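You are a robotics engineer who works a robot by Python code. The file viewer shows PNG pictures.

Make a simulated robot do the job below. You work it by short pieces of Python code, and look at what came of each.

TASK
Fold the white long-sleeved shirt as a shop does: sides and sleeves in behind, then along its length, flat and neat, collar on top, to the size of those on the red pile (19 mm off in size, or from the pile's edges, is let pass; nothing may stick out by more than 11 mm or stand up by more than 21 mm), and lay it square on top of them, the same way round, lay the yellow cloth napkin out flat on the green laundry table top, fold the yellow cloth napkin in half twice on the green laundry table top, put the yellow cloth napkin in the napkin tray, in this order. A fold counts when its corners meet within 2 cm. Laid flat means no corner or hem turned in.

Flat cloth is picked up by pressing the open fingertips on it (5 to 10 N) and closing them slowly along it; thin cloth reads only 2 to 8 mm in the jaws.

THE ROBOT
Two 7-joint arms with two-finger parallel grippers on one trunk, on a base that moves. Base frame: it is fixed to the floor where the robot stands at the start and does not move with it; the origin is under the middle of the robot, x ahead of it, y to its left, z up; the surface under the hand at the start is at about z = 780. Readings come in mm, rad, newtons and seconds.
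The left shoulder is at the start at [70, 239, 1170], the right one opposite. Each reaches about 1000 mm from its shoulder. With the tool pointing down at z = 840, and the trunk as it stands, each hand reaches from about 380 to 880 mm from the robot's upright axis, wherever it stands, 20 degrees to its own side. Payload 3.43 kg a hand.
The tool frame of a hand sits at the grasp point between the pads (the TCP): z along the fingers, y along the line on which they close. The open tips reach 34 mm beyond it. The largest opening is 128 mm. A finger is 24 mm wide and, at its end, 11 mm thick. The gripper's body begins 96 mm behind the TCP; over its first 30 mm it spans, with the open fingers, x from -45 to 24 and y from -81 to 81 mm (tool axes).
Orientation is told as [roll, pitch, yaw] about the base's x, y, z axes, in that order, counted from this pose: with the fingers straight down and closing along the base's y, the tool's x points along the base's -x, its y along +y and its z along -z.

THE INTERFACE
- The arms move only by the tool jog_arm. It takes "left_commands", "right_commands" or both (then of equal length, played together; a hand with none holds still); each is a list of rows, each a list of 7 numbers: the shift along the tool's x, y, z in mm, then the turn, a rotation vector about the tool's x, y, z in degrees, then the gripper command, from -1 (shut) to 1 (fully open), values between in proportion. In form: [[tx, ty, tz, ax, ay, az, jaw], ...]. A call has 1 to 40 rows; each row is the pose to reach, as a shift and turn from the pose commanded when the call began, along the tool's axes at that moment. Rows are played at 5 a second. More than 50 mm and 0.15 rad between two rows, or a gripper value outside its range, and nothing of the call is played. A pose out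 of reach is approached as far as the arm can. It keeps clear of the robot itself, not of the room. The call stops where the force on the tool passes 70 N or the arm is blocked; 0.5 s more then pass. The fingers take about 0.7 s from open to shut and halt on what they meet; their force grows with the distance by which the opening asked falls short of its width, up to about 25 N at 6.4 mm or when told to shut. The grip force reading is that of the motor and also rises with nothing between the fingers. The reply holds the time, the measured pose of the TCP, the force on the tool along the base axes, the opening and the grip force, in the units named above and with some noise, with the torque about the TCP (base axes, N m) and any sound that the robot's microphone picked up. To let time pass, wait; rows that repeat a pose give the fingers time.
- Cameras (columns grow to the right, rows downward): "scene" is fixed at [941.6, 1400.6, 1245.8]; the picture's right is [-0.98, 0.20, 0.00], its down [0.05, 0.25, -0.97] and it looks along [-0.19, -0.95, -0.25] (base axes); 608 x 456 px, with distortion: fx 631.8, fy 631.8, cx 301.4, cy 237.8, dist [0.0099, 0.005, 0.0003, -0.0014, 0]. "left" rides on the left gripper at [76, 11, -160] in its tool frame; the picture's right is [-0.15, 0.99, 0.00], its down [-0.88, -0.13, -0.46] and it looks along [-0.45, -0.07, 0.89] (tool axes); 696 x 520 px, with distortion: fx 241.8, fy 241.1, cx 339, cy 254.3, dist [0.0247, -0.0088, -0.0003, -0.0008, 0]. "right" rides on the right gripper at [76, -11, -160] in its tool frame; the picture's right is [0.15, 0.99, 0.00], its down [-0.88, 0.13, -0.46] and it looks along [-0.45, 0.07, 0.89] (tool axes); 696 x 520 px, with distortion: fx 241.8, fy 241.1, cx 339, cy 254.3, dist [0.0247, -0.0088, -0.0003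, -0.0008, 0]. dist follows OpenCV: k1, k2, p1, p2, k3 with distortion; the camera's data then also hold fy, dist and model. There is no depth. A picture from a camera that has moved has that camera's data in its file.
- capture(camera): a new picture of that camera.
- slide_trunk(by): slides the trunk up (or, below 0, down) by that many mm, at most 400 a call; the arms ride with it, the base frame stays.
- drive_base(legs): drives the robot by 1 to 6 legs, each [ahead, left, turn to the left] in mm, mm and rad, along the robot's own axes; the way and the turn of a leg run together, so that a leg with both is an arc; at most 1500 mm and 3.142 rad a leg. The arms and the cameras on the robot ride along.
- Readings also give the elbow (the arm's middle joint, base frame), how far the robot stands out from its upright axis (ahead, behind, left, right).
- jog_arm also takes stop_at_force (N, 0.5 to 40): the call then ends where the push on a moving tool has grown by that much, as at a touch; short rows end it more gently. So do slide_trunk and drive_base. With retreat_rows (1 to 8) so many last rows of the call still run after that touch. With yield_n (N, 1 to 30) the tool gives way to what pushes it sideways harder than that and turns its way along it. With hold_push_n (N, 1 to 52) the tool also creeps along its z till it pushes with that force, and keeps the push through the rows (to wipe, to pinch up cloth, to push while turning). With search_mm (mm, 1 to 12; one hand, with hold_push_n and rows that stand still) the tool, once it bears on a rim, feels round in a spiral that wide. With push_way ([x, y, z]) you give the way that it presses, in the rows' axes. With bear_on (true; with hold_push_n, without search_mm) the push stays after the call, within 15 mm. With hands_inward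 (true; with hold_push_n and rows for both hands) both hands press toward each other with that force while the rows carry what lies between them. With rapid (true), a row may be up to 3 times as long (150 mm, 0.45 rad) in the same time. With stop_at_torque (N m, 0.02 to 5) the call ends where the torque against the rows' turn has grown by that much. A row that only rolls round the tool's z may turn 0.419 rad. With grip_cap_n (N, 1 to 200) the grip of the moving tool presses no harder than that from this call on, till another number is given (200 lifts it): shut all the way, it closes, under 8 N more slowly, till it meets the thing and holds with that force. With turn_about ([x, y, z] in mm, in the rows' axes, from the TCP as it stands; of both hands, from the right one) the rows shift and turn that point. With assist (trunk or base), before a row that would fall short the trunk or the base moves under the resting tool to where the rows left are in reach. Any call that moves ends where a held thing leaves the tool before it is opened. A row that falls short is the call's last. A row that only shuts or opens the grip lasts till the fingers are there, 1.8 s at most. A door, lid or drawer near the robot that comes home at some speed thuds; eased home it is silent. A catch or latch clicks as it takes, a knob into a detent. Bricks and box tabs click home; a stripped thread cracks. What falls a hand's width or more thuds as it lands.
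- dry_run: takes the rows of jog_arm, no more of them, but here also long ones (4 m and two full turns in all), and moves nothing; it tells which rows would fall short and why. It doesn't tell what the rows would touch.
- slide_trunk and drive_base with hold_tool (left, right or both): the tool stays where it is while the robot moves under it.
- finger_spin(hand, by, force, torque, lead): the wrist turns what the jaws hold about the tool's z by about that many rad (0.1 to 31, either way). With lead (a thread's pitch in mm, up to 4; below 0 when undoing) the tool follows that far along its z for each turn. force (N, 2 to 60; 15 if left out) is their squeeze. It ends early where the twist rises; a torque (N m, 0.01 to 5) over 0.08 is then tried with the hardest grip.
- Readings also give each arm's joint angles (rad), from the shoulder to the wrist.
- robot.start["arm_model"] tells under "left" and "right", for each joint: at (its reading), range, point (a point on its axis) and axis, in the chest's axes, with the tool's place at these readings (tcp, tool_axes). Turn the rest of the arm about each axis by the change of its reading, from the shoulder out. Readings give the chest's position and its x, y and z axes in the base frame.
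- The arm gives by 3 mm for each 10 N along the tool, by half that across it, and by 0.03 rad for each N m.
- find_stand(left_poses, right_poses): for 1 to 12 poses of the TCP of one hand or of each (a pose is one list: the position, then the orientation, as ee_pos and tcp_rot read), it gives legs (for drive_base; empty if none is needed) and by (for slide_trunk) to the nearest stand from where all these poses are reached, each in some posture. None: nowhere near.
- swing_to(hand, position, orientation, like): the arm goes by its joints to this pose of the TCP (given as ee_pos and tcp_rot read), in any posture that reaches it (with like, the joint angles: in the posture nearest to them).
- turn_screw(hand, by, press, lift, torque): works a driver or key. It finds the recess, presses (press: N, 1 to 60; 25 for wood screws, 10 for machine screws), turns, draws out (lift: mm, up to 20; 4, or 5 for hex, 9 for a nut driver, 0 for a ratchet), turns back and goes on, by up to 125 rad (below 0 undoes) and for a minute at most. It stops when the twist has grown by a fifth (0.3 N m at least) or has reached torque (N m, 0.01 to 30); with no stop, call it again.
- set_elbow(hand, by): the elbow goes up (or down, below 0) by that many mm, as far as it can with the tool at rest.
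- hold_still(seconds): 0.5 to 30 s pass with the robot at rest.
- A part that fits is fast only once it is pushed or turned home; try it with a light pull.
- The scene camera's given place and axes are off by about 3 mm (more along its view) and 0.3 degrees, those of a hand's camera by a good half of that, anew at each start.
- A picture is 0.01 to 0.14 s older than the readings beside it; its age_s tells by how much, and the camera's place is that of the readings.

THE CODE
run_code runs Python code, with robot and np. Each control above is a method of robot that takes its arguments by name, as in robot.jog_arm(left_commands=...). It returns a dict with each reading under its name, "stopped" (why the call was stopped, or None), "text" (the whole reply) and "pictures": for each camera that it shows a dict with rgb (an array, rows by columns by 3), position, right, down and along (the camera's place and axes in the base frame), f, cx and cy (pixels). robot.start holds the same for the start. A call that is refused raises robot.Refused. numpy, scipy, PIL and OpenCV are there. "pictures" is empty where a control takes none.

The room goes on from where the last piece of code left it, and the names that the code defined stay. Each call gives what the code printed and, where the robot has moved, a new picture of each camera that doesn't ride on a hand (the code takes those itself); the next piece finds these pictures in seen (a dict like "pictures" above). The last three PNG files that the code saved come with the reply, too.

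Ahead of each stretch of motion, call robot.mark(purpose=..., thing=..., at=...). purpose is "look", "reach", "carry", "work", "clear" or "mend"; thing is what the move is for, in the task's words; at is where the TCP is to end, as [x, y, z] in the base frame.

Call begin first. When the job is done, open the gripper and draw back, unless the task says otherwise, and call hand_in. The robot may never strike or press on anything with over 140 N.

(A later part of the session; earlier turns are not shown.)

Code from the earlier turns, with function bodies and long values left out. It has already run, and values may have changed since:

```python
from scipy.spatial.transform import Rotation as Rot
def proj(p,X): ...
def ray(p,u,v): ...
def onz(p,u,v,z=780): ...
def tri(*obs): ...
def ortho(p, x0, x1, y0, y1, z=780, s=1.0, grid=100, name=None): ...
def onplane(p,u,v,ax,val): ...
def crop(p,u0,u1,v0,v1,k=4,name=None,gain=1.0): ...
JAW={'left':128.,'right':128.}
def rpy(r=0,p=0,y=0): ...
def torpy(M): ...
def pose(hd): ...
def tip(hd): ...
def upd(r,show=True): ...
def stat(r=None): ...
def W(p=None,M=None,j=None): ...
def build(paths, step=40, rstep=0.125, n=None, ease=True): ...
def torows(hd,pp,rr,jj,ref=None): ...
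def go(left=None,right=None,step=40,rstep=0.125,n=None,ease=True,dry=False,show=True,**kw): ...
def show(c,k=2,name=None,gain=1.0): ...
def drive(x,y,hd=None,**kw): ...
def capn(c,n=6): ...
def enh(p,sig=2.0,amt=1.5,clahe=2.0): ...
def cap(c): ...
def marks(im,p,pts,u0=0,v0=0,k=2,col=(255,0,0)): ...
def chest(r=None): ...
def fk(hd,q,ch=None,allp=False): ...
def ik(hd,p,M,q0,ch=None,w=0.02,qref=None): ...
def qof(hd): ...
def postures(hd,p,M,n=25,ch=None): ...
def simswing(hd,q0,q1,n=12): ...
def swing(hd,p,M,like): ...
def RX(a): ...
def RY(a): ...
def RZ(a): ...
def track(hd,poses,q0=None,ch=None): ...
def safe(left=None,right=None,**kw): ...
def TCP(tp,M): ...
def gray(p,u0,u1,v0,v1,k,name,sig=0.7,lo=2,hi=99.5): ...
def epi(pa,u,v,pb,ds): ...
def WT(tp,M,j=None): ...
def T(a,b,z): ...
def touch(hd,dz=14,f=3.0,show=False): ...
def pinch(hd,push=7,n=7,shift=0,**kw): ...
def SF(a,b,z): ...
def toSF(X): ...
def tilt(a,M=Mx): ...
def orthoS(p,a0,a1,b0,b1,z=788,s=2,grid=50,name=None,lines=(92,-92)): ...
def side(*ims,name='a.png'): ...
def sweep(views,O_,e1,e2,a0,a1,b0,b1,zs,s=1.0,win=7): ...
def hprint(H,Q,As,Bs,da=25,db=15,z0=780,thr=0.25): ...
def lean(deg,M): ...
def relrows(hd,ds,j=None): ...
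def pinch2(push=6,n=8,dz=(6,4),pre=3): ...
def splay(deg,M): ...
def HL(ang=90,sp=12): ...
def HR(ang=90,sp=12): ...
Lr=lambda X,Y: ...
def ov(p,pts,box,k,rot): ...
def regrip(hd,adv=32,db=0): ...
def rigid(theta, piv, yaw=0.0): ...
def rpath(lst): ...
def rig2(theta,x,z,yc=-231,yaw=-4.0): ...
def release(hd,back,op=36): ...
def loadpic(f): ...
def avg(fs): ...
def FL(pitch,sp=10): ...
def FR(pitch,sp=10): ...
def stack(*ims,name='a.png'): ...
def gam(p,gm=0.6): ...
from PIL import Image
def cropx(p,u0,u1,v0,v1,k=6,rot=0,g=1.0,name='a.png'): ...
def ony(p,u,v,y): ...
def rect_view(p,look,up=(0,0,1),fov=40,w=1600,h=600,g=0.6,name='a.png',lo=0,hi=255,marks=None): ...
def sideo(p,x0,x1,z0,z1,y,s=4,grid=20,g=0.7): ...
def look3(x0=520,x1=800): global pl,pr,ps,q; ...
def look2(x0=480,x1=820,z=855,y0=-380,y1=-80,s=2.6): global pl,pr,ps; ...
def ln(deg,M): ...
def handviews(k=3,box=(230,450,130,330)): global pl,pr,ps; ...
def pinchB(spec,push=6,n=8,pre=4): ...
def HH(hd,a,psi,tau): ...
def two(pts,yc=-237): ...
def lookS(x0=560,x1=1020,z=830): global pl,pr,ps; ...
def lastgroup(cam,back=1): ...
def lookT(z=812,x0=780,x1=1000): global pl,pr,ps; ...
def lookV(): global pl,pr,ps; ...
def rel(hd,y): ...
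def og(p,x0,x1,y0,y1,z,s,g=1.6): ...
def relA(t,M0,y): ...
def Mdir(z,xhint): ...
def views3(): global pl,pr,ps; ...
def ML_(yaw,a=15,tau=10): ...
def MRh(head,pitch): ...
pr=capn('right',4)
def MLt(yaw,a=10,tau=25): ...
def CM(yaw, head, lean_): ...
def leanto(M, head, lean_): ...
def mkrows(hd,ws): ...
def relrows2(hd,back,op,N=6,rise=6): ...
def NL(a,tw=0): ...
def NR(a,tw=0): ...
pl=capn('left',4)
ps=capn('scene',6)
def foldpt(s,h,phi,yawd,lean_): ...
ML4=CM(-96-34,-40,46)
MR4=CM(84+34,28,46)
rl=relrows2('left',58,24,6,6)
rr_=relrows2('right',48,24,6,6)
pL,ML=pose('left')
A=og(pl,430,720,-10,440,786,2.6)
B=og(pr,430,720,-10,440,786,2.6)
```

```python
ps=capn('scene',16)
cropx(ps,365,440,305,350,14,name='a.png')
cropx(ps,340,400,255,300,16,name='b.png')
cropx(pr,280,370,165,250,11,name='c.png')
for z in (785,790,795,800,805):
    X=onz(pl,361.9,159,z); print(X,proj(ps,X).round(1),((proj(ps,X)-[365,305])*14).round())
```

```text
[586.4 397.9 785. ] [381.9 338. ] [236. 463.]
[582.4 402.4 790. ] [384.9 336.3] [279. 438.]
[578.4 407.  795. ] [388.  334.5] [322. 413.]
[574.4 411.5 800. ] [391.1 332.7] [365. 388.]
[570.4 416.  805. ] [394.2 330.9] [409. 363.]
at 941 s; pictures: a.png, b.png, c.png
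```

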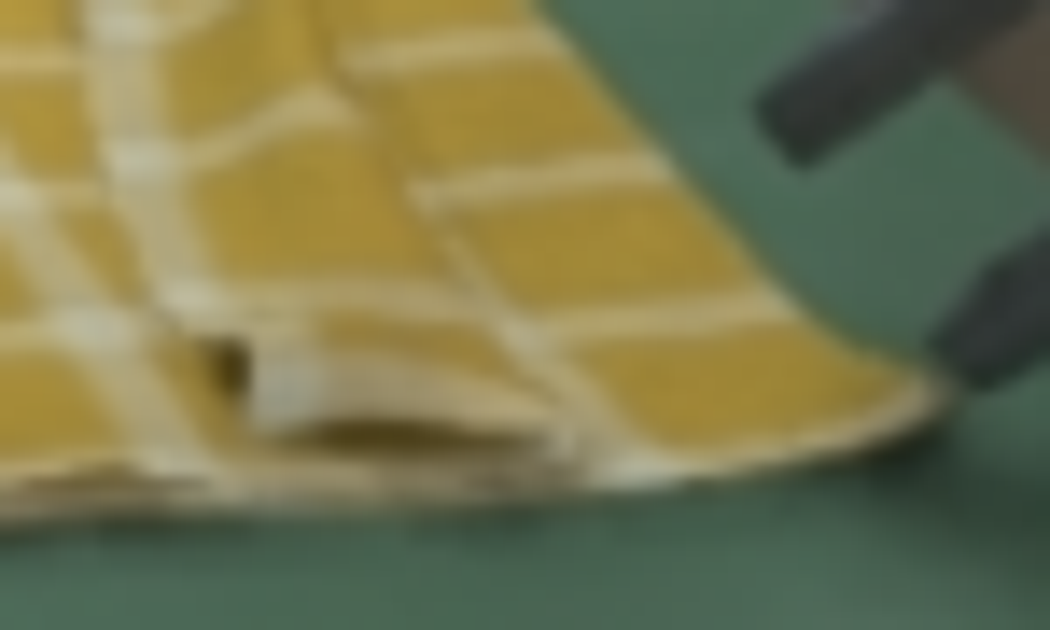

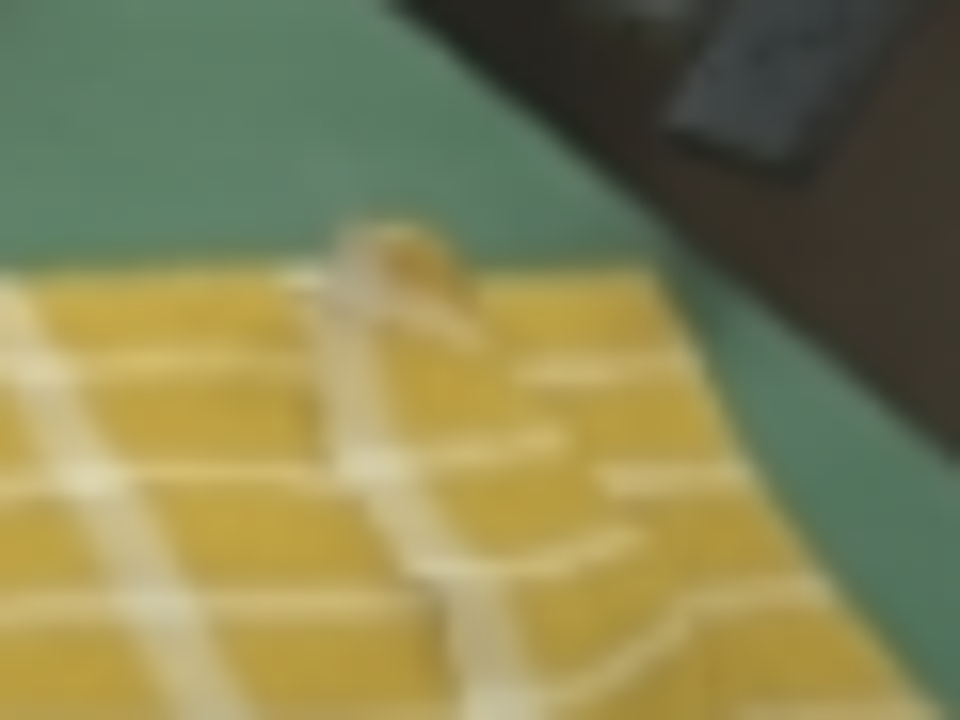

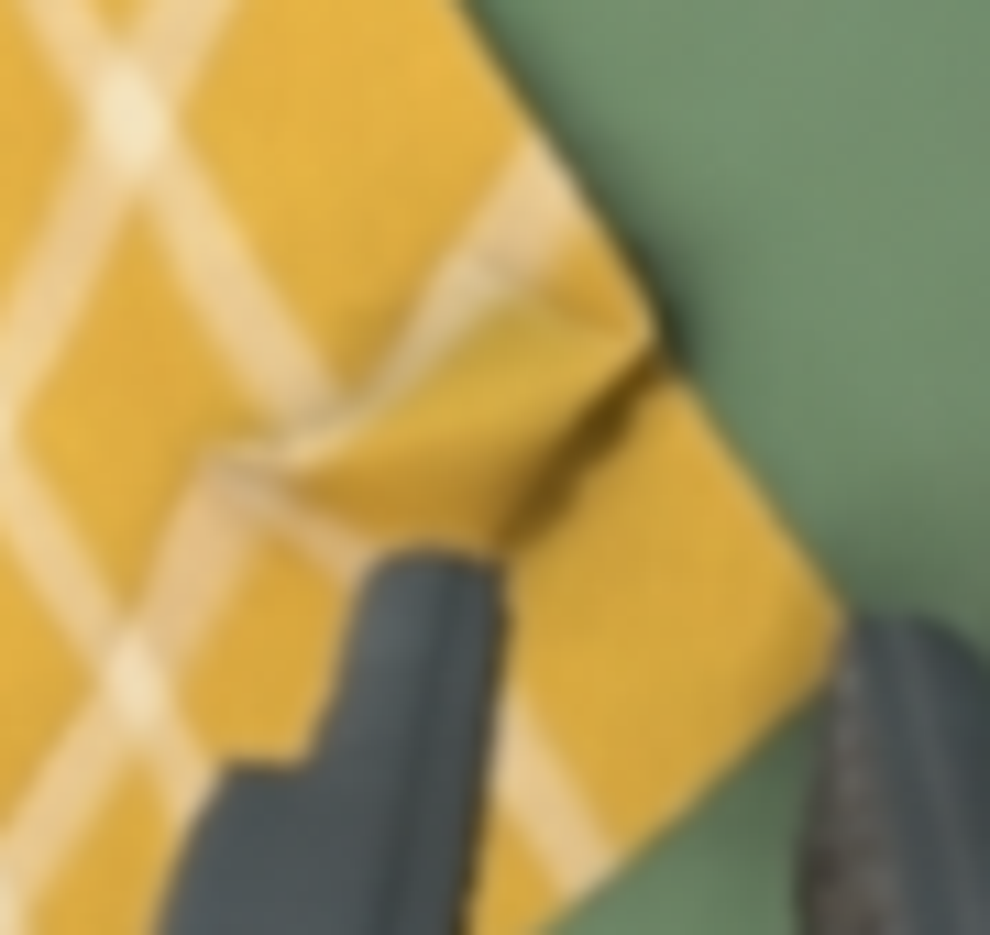

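```python
print(tri((pr,324.1,189.1),(ps,363.0,269.5)), tri((pr,299.1,206.8),(ps,360.3,274.0)))
for z in (786,790,795,800,805):
    X=onz(pr,324.1,189.1,z); Y=onz(pr,305,204.5,z); print(X,((proj(ps,X)-[340,255])*16).round(),Y,((proj(ps,Y)-[340,255])*16).round())
MLs=CM(-96,174,15); MRs=CM(84,174,15)
tl,tr_=tip('left'),tip('right'); print(tl,tr_)
Lw=[WT(tl+[15,-3,28],Rot.from_matrix(ML4).as_matrix(),10),WT((612,383,825),MLs,0)]
Rw=[WT(tr_+[15,3,28],MR4,10),WT((553,48,825),MRs,0)]
r=go(left=Lw,right=Rw,dry=True)
r=go(left=Lw+[WT((612,383,788),MLs,0),WT((495,395,788),MLs,0)],right=Rw+[WT((553,48,788),MRs,0),WT((460,57,788),MRs,0)],dry=True)
```

```text
(array([509. ,  27.1, 794.7]), [array([0.4, 0.7]), array([-0.3, -0.1])]) (array([526.8,  67.1, 796.8]), [array([-0.2, -0.3]), array([0.1, 0.1])])
[516.9  34.  786. ] [324. 304.] [530.1  68.7 786. ] [306. 382.]
[513.7  30.8 790. ] [339. 270.] [526.5  64.7 790. ] [323. 346.]
[509.6  26.8 795. ] [359. 228.] [522.1  59.6 795. ] [342. 300.]
[505.6  22.7 800. ] [377. 187.] [517.7  54.5 800. ] [362. 255.]
[501.6  18.7 805. ] [396. 145.] [513.2  49.3 805. ] [382. 210.]
[502.8 406.6 808.7] [464.9  31.1 808.6]
dry 12 every row is in reach
dry 18 every row is in reach
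at 941 s; pictures: scene
```

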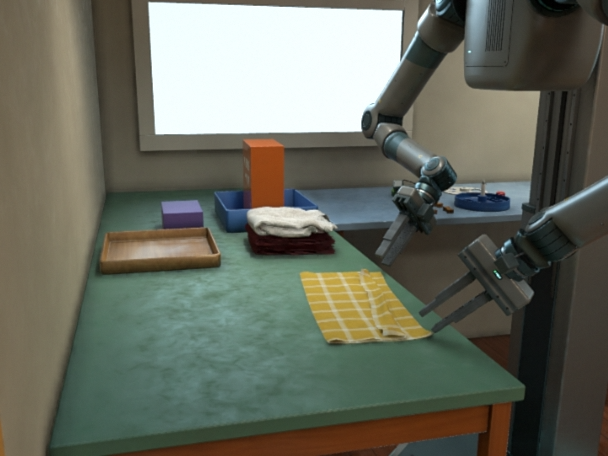

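```python
MLs=rpy(0,0,-96); MRs=rpy(0,0,84)
Lw=[WT(tl+[18,-4,24],CM(-124,-40,38),14),WT((575,387,838),CM(-105,-40,12),4),WT((610,383,812),MLs,0)]
Rw=[WT(tr_+[12,3,24],CM(112,28,38),14),WT((520,43,838),CM(93,28,12),4),WT((549,46,812),MRs,0)]
robot.mark(purpose='mend',thing='yellow cloth napkin',at=Lw[-1][0].round().tolist())
safe(left=Lw,right=Rw)
print(tip('left'),tip('right'))
views3()
cropx(ps,280,460,240,360,6,name='c.png')
```

```text
dry 9 every row is in reach
t 943.3 stopped: None base [171.2, 137.0, -0.004] chestz 1410.3
  left [612.8, 385.3, 847.7] [0.2, -0.2, -95.5] F [-0.4, 0.1, -0.6] open 0.1 gf 19.2 elb [464.7, 669.9, 1191.1]
  right [546.7, 45.3, 847.6] [-0.1, 0.2, 83.7] F [0.0, 0.1, 0.7] open 0.0 gf 19.6 elb [472.7, -287.0, 1101.4]
  > left joints allow a turn about the tool's z of: [2.967, -4.887]
  > right joints allow a turn about the tool's z of: [4.189, -3.665]
[612.9 385.2 813.7] [546.7  45.2 813.6]
at 943 s; pictures: scene, a.png, b.png, c.png
```

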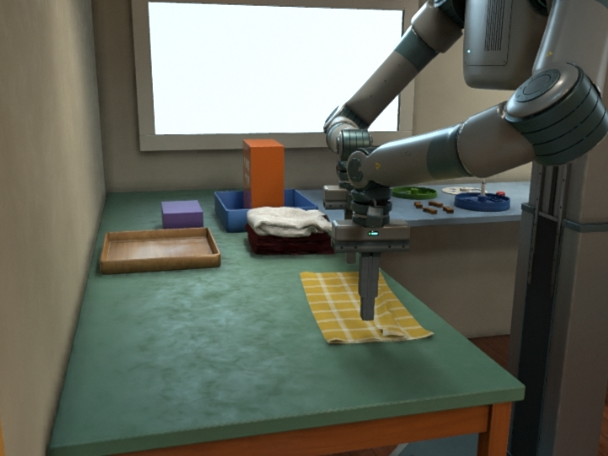

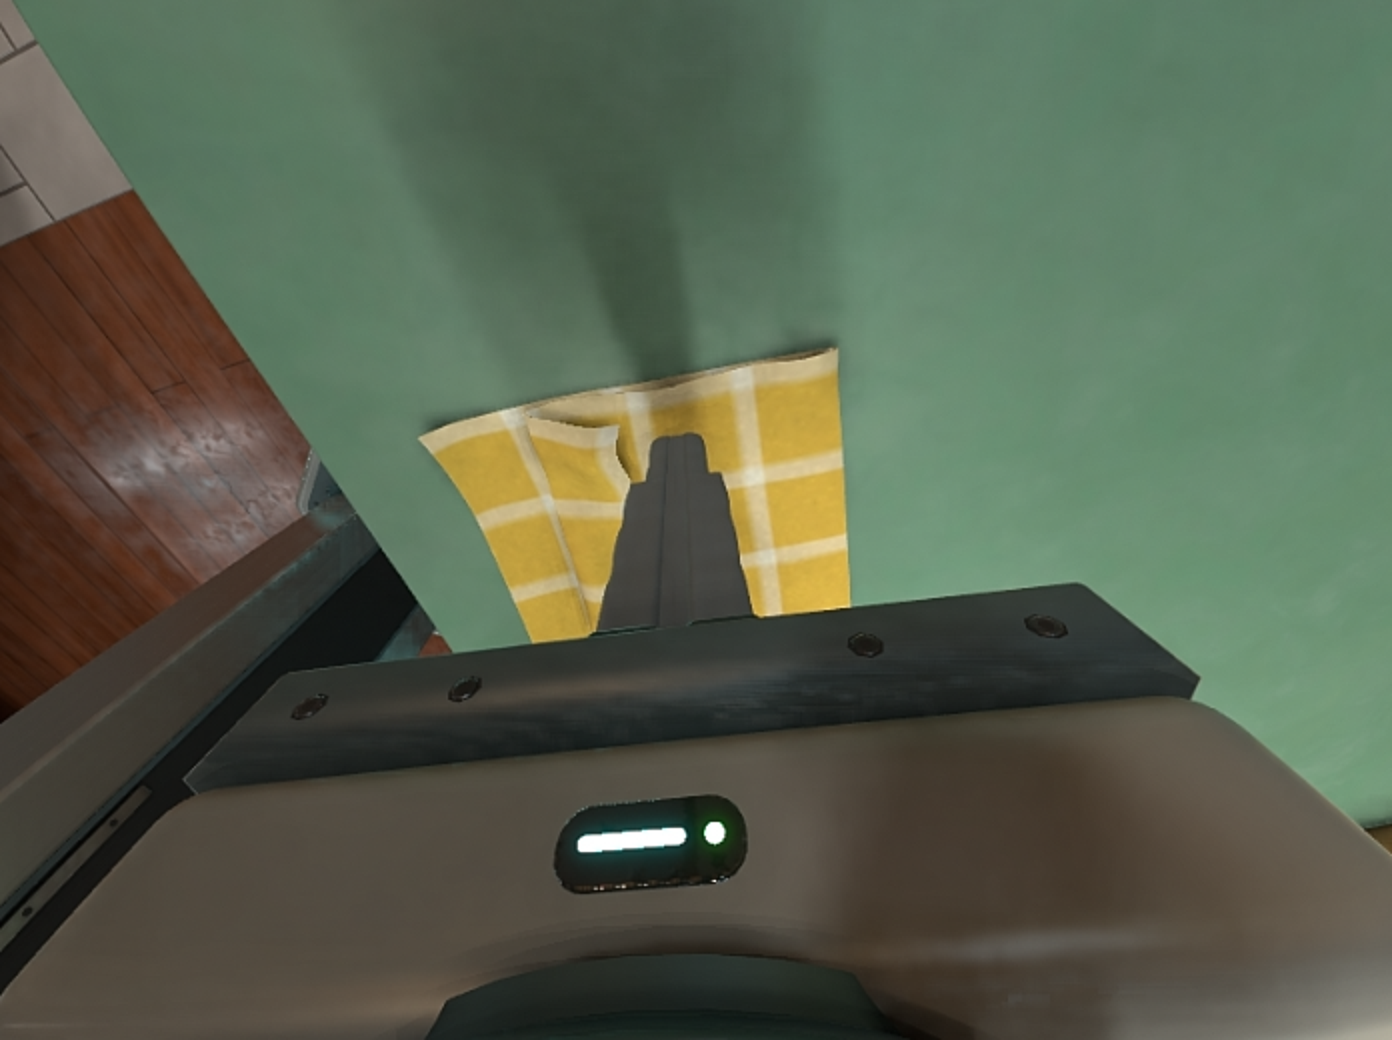

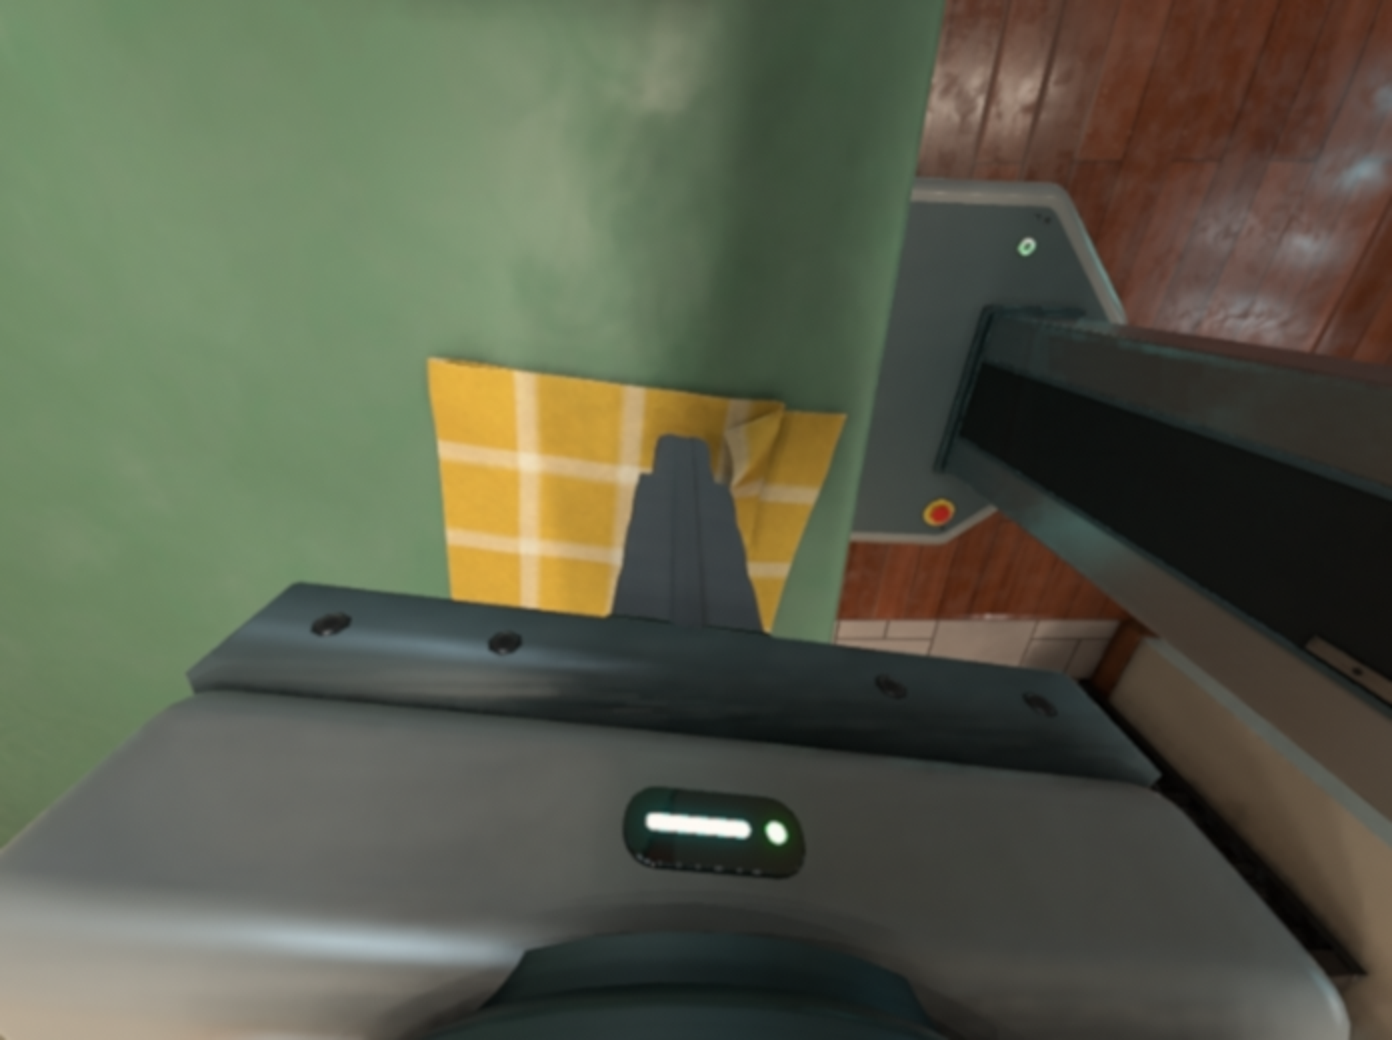

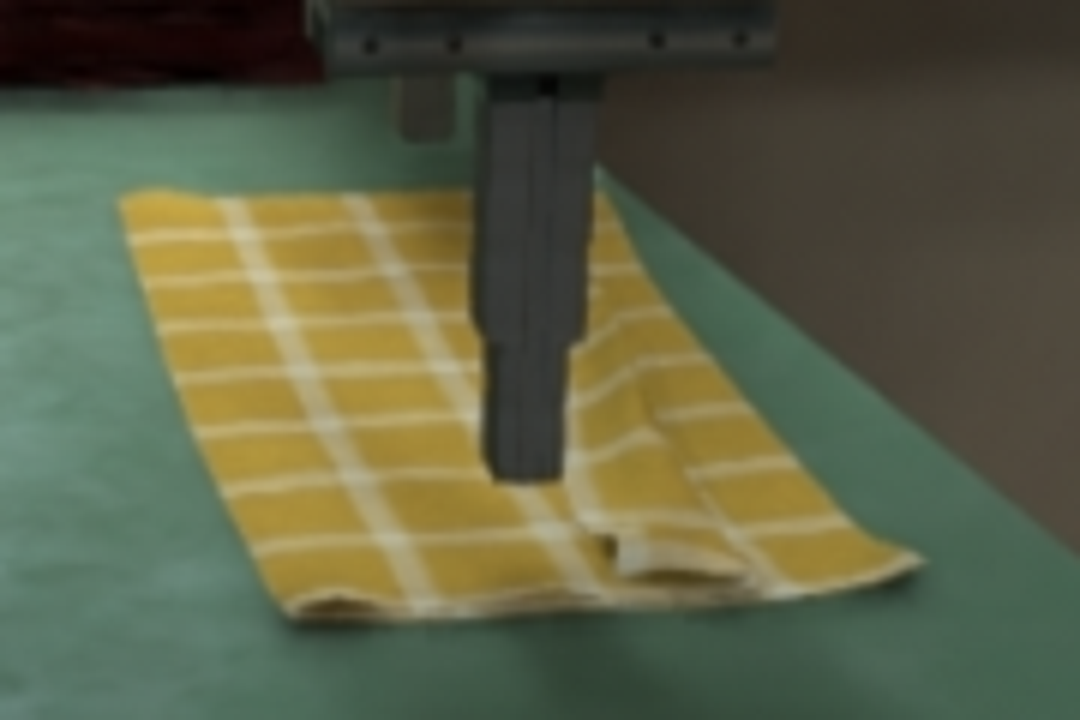

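```python
Lw=[WT((610,383,796),MLs,0),WT((602,383,787.5),MLs,0),WT((585,385,787),MLs,0),WT((556,388,787),MLs,0)]
Rw=[WT((546,47,796),MRs,0),WT((540,47,787.5),MRs,0),WT((528,48,787),MRs,0),WT((506,50,787),MRs,0)]
robot.mark(purpose='mend',thing='yellow cloth napkin',at=Lw[-1][0].round().tolist())
safe(left=Lw,right=Rw,step=12)
print(tip('left'),tip('right'))
views3()
cropx(pl,190,450,150,330,5,name='a.png');cropx(pr,190,450,150,330,5,name='b.png')
cropx(ps,280,460,240,360,6,name='c.png')
```

```text
dry 8 every row is in reach
t 945.5 stopped: None base [171.2, 137.0, -0.004] chestz 1410.7
  left [553.9, 385.5, 821.1] [0.1, -0.1, -96.0] F [0.2, 0.0, 0.7] open 0.1 gf 19.7 elb [433.4, 679.3, 1176.4]
  right [507.7, 50.2, 819.9] [-0.1, 0.2, 84.1] F [1.1, -0.9, -0.3] open 0.0 gf 19.5 elb [453.1, -282.2, 1084.7]
  > left joints allow a turn about the tool's z of: [3.142, -4.887]
  > right joints allow a turn about the tool's z of: [4.014, -3.84]
[553.9 385.4 787.1] [507.8  50.1 785.9]
at 945 s; pictures: scene, a.png, b.png, c.png
```

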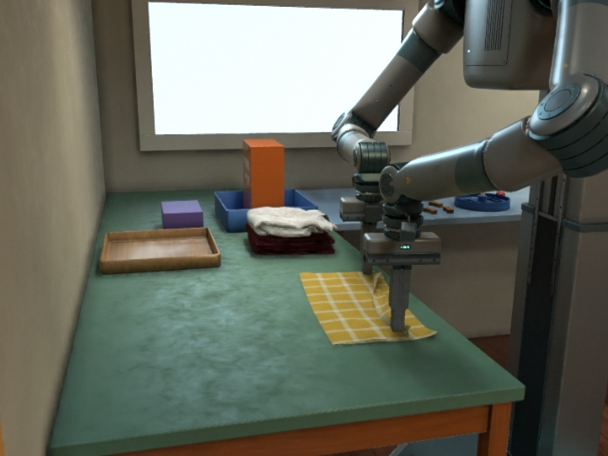

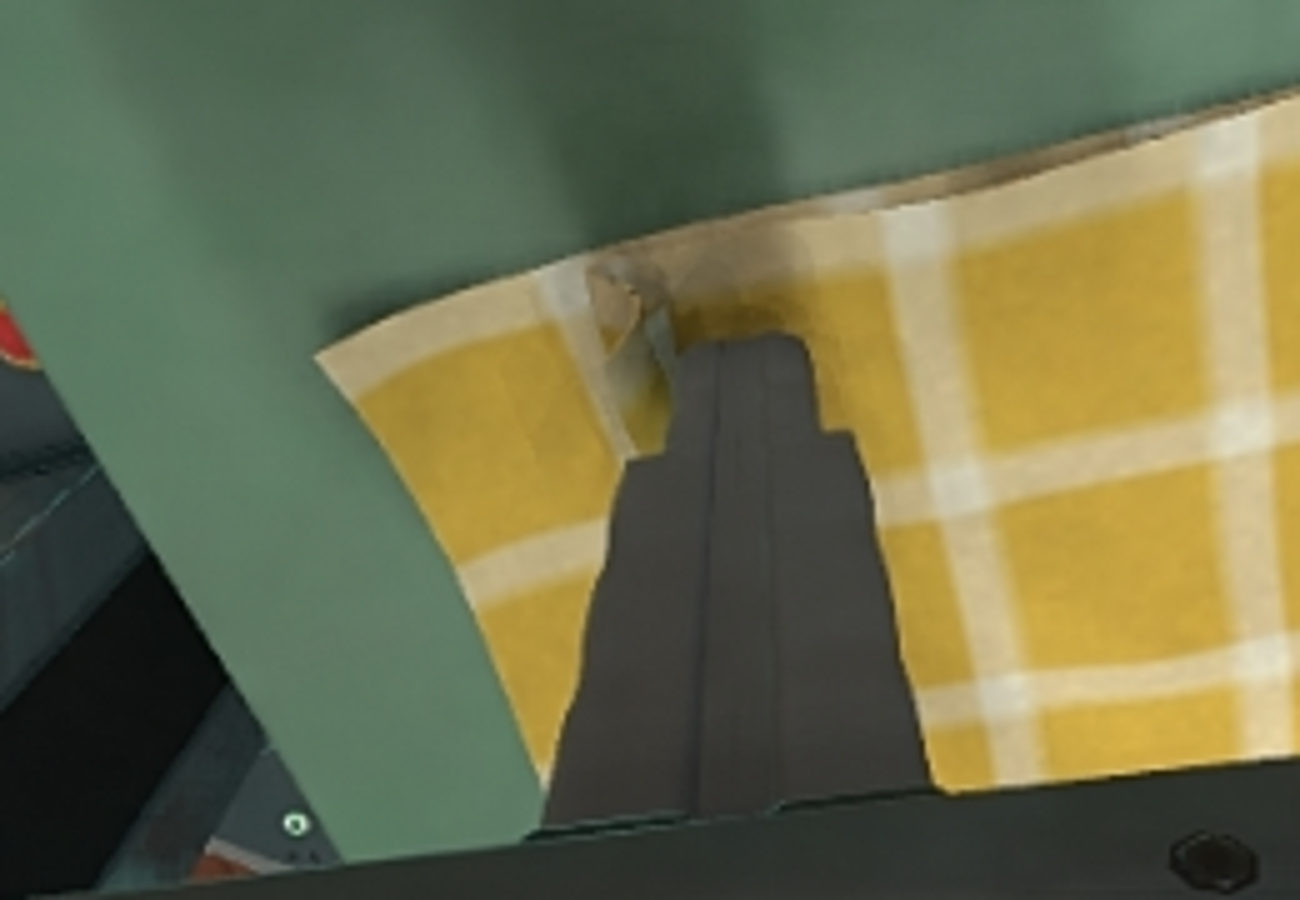

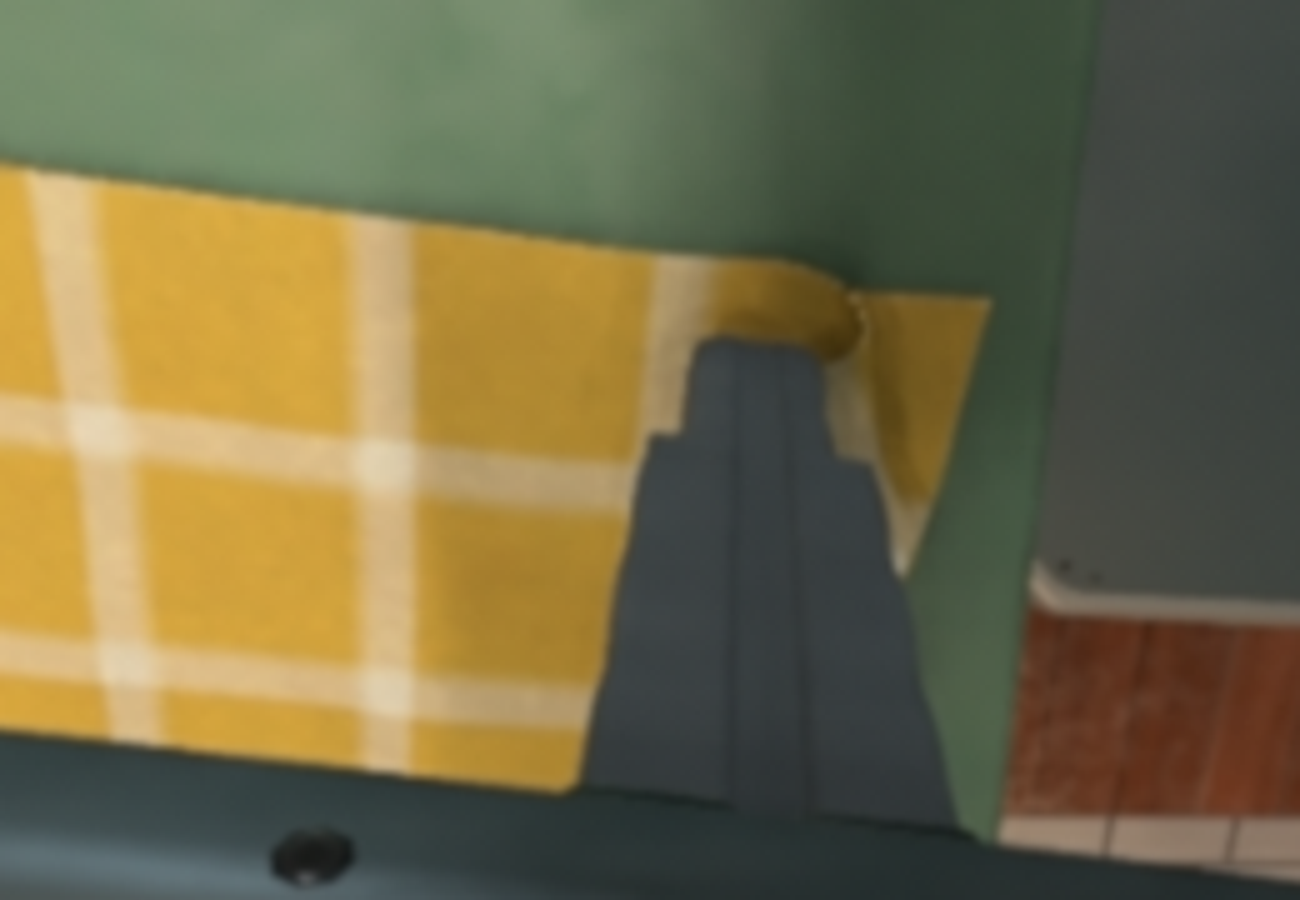

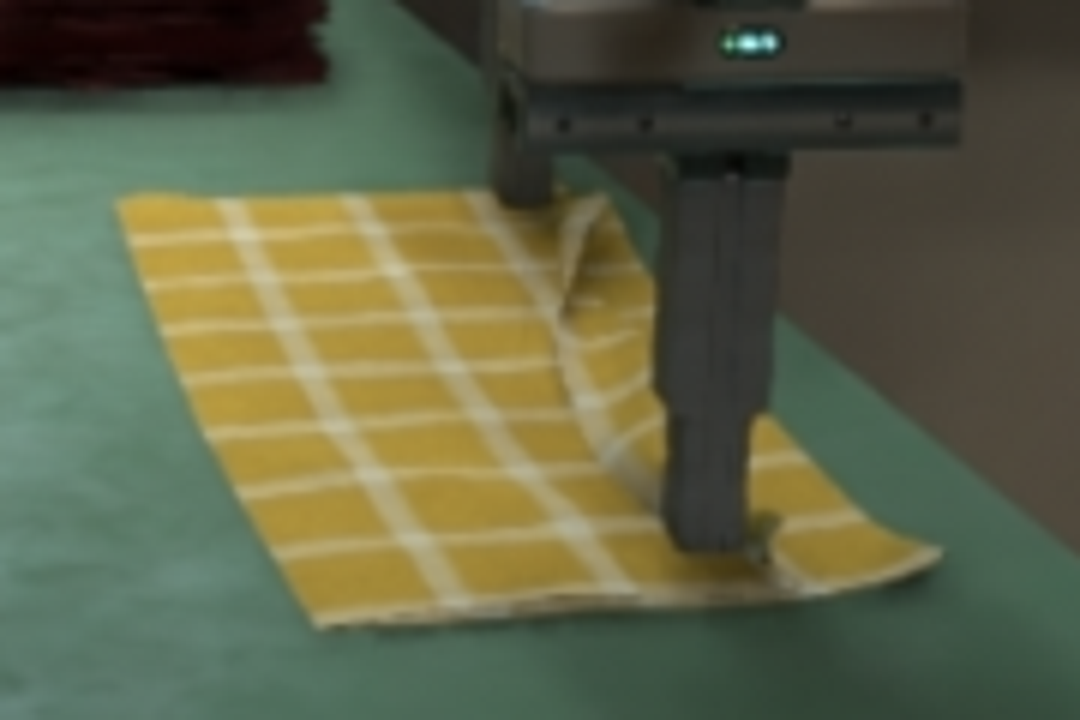

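```python
pl=capn('left',12); ps=capn('scene',20); pr=capn('right',8)
cropx(pl,290,360,185,255,14,name='a.png',g=0.8)
cropx(ps,375,440,305,350,16,name='b.png',g=0.8)
Image.fromarray(pr['rgb']).resize((1392,1040),Image.BICUBIC).save('c.png')
```

```text
at 945 s; pictures: a.png, b.png, c.png
```

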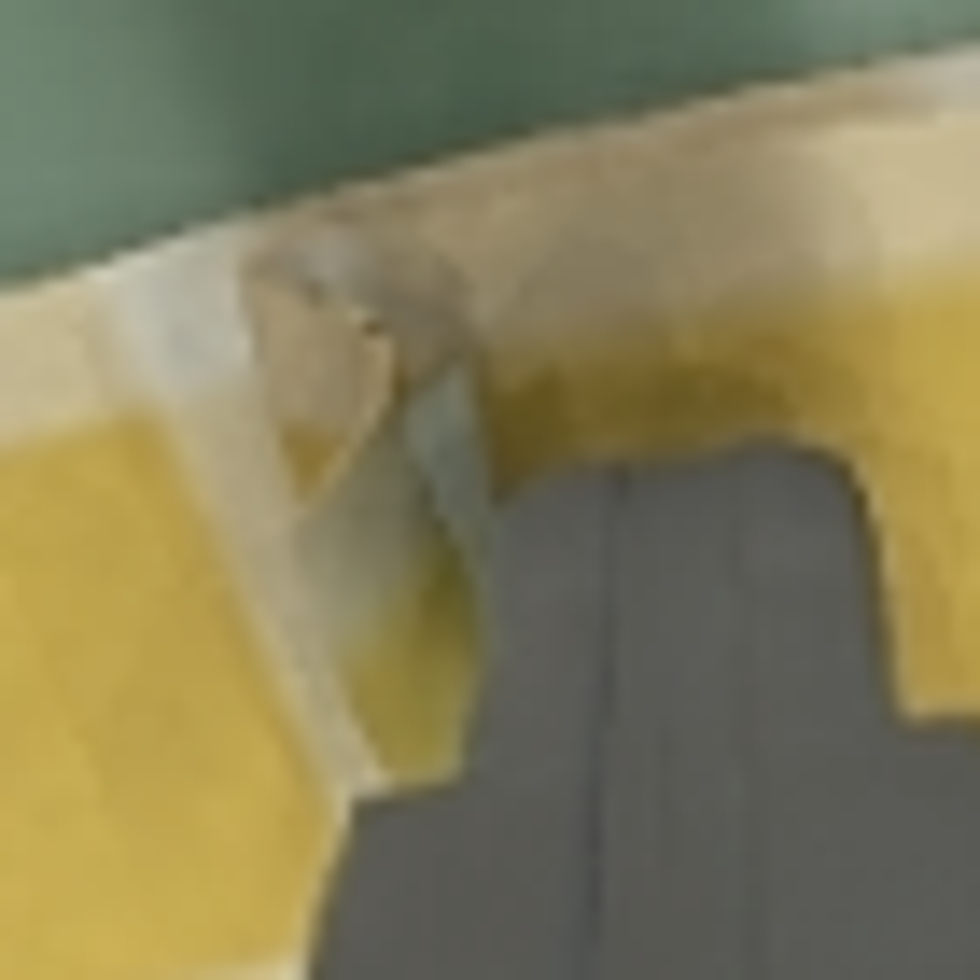

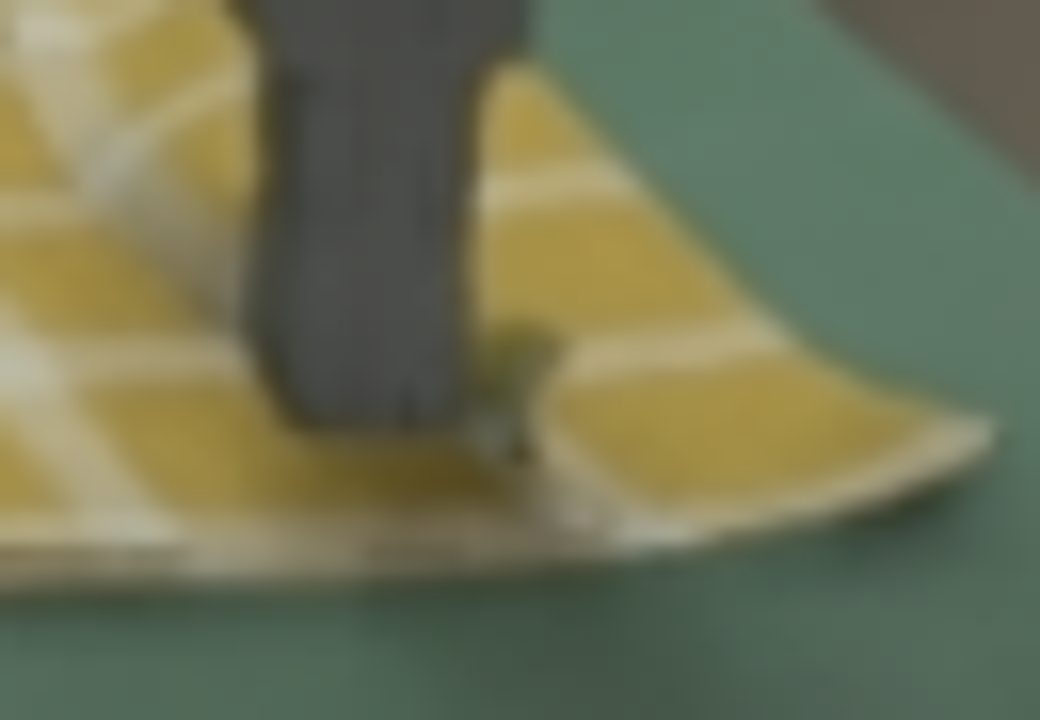

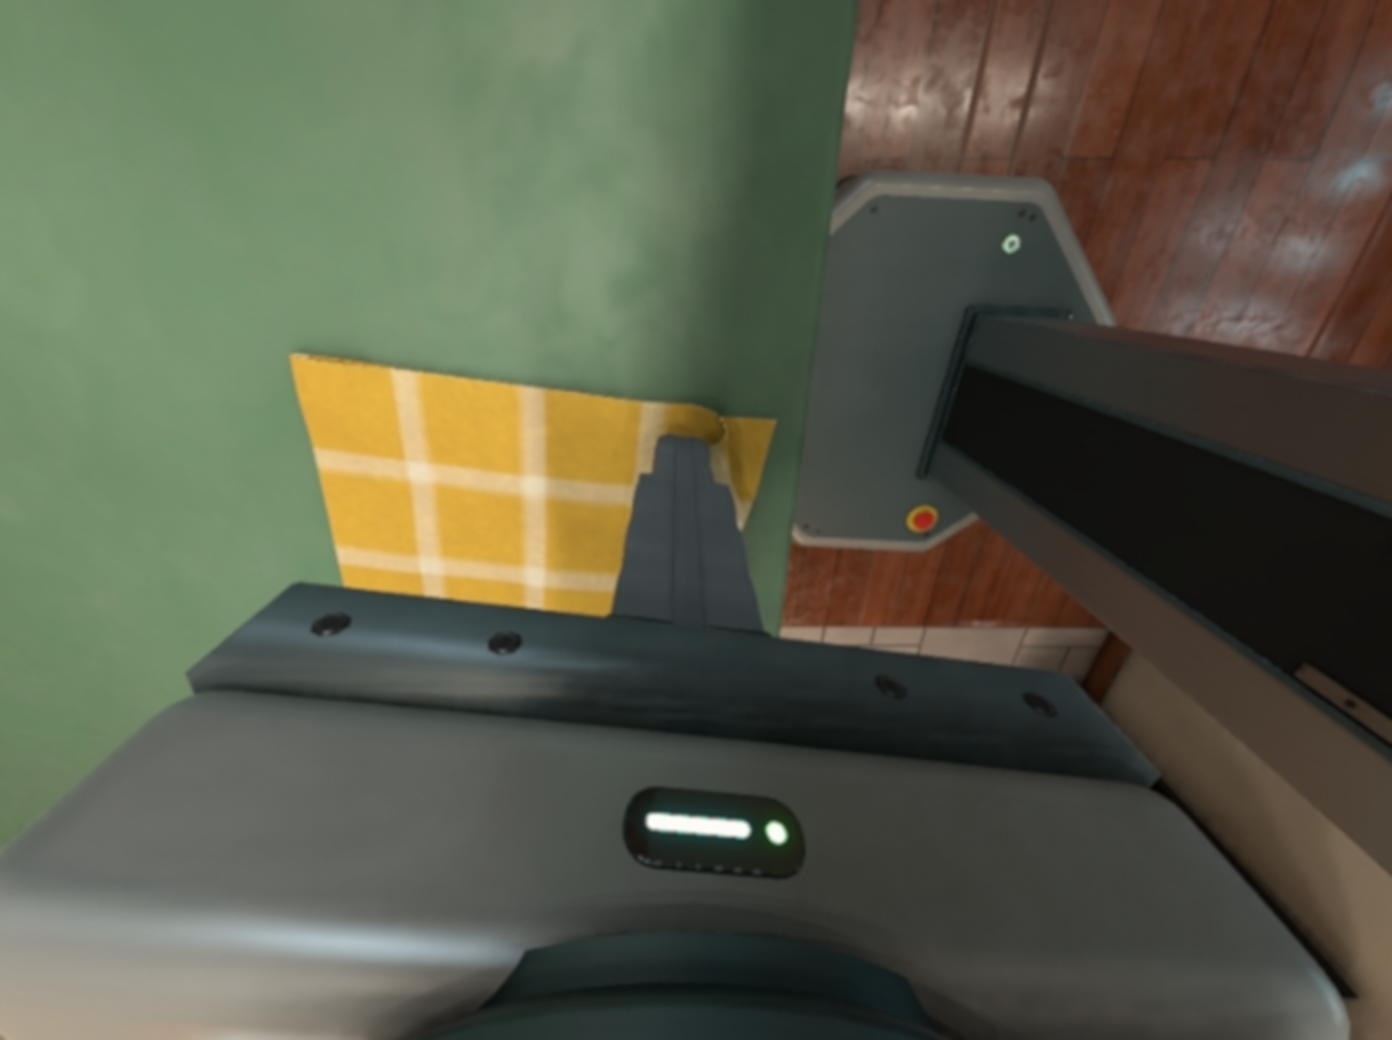

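```python
M5=CM(-96,174,6); P0=np.array([561.,388.,783.0])
def spread(P0,M,op,sg=1):  # tip centre so that the rear finger's end stays at P0
    return P0-sg*M[:,1]*(op/2+5.5)
print(M5[:,1])
Lw=[WT(spread(P0+[0,0,2.5],M5,4),M5,4)]+[WT(spread(P0,M5,o),M5,o) for o in (10,22,34,46,58)]
tr_=tip('right')
Rw=[WT((503,51,787.5),MRs,0)]+[WT((503-5*i,51+1.5*i,787.5),MRs,0) for i in range(1,6)]
robot.mark(purpose='mend',thing='yellow cloth napkin',at=Lw[-1][0].round().tolist())
safe(left=Lw,right=Rw,n=10,ease=False)
print(tip('left'),tip('right'))
views3()
cropx(pl,190,450,150,330,5,name='a.png');cropx(pr,190,450,150,330,5,name='b.png')
cropx(ps,280,460,240,360,6,name='c.png')
```

```text
[ 0.9890738  -0.10395585 -0.10452846]
dry 10 every row is in reach
t 947.8 stopped: None base [171.2, 137.0, -0.004] chestz 1408.9
  left [531.2, 391.9, 819.6] [-5.7, 0.1, -96.3] F [0.3, 0.1, 0.6] open 58.2 gf 0.3 elb [436.8, 682.9, 1177.6]
  right [476.5, 58.1, 822.6] [-0.1, -0.3, 84.2] F [0.5, 0.5, 1.1] open 0.0 gf 19.3 elb [436.7, -280.5, 1074.7]
  > left joints allow a turn about the tool's z of: [2.967, -4.887]
  > right joints allow a turn about the tool's z of: [3.84, -3.84]
[527.8 392.3 785.8] [476.6  58.3 788.6]
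at 948 s; pictures: scene, a.png, b.png, c.png
```

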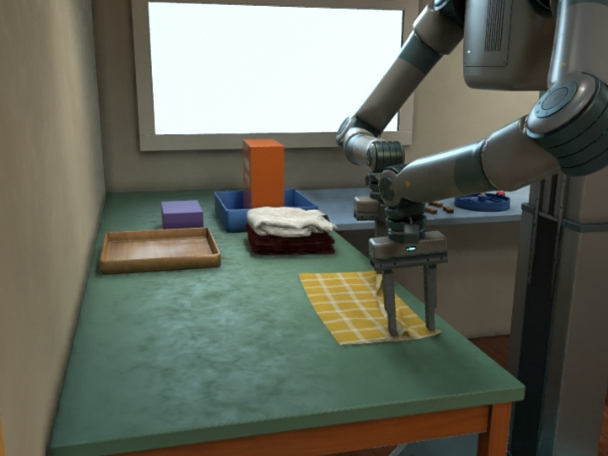

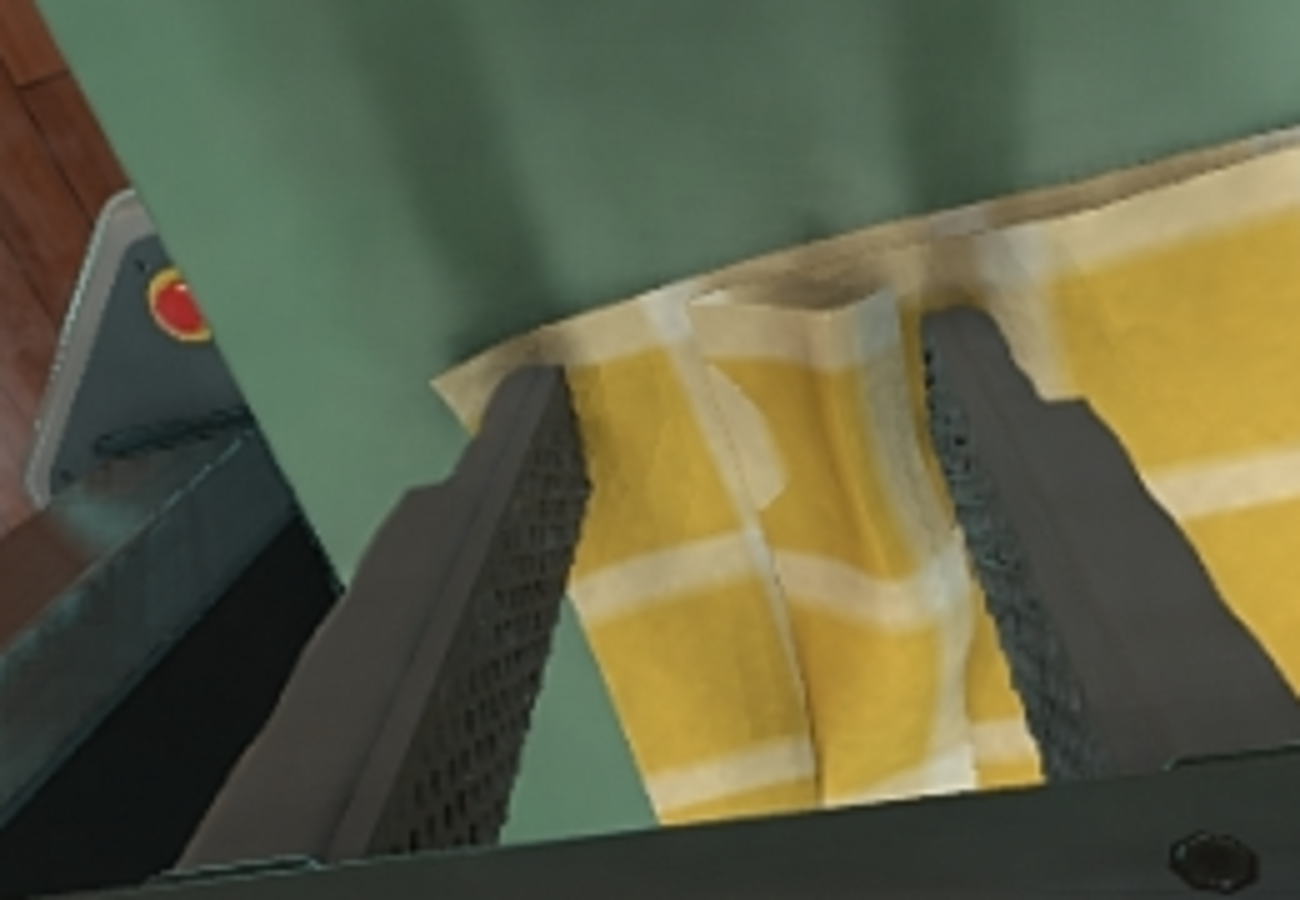

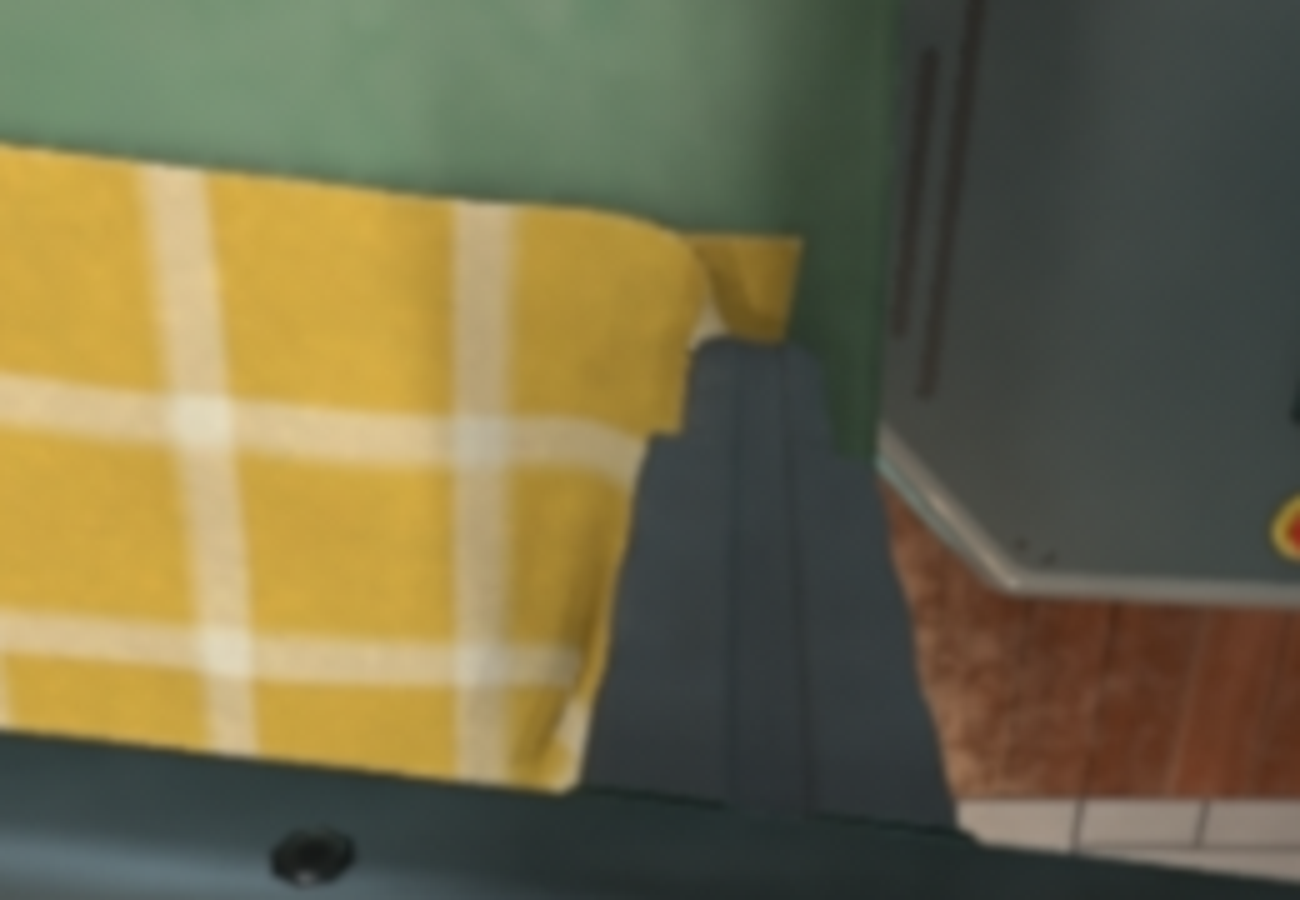

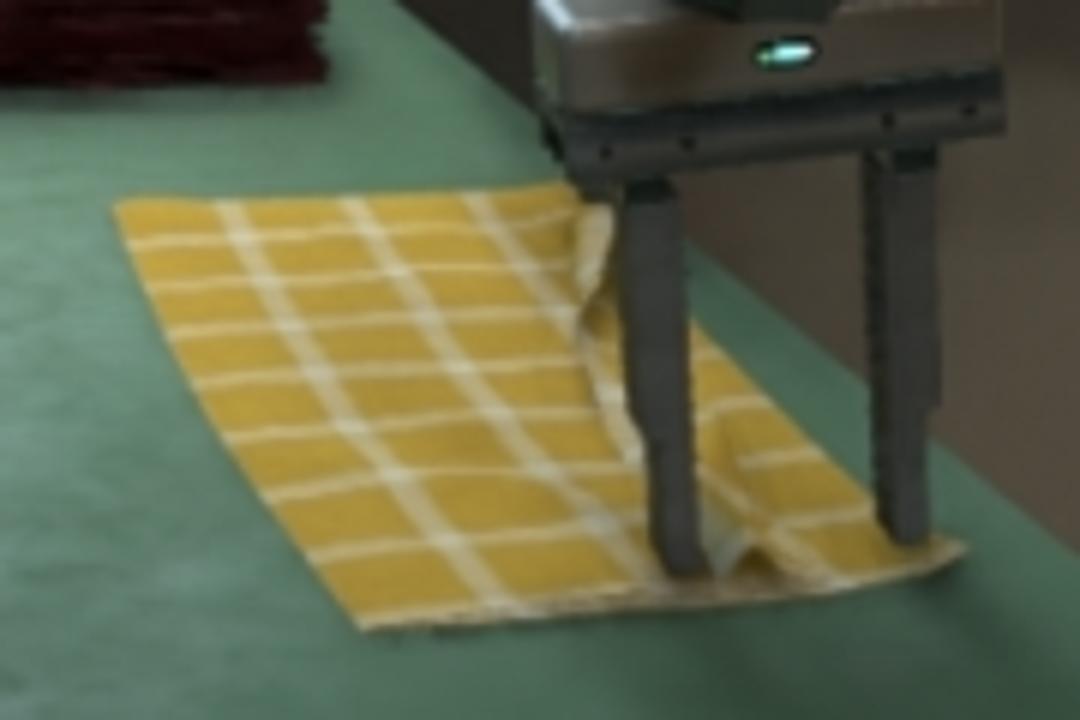

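```python
MLp=CM(-96,-96,12)
Lw=[WT((528,392,815),M5,50),WT((535,340,850),MLs,20),WT((545,225,845),MLp,0)]
robot.mark(purpose='mend',thing='yellow cloth napkin',at=Lw[-1][0].round().tolist())
safe(left=Lw)
print(tip('left'),tip('right'))
views3()
cropx(pl,150,500,60,330,4,name='a.png');cropx(pr,280,400,170,320,8,name='b.png')
cropx(ps,280,460,240,360,6,name='c.png')
```

```text
dry 7 every row is in reach
t 950.6 stopped: None base [171.2, 137.0, -0.004] chestz 1410.3
  left [545.0, 231.3, 877.0] [-0.3, -11.7, -95.7] F [-0.7, 0.0, -0.4] open 0.0 gf 19.7 elb [478.9, 611.8, 1143.2]
  right [476.8, 57.8, 822.6] [-0.1, -0.3, 84.2] F [0.5, 0.0, -0.1] open 0.0 gf 19.4 elb [436.7, -280.5, 1074.7]
  > left joints allow a turn about the tool's z of: [3.491, -4.189]
[544.1 224.5 843.7] [476.9  58.  788.6]
at 951 s; pictures: scene, a.png, b.png, c.png
```

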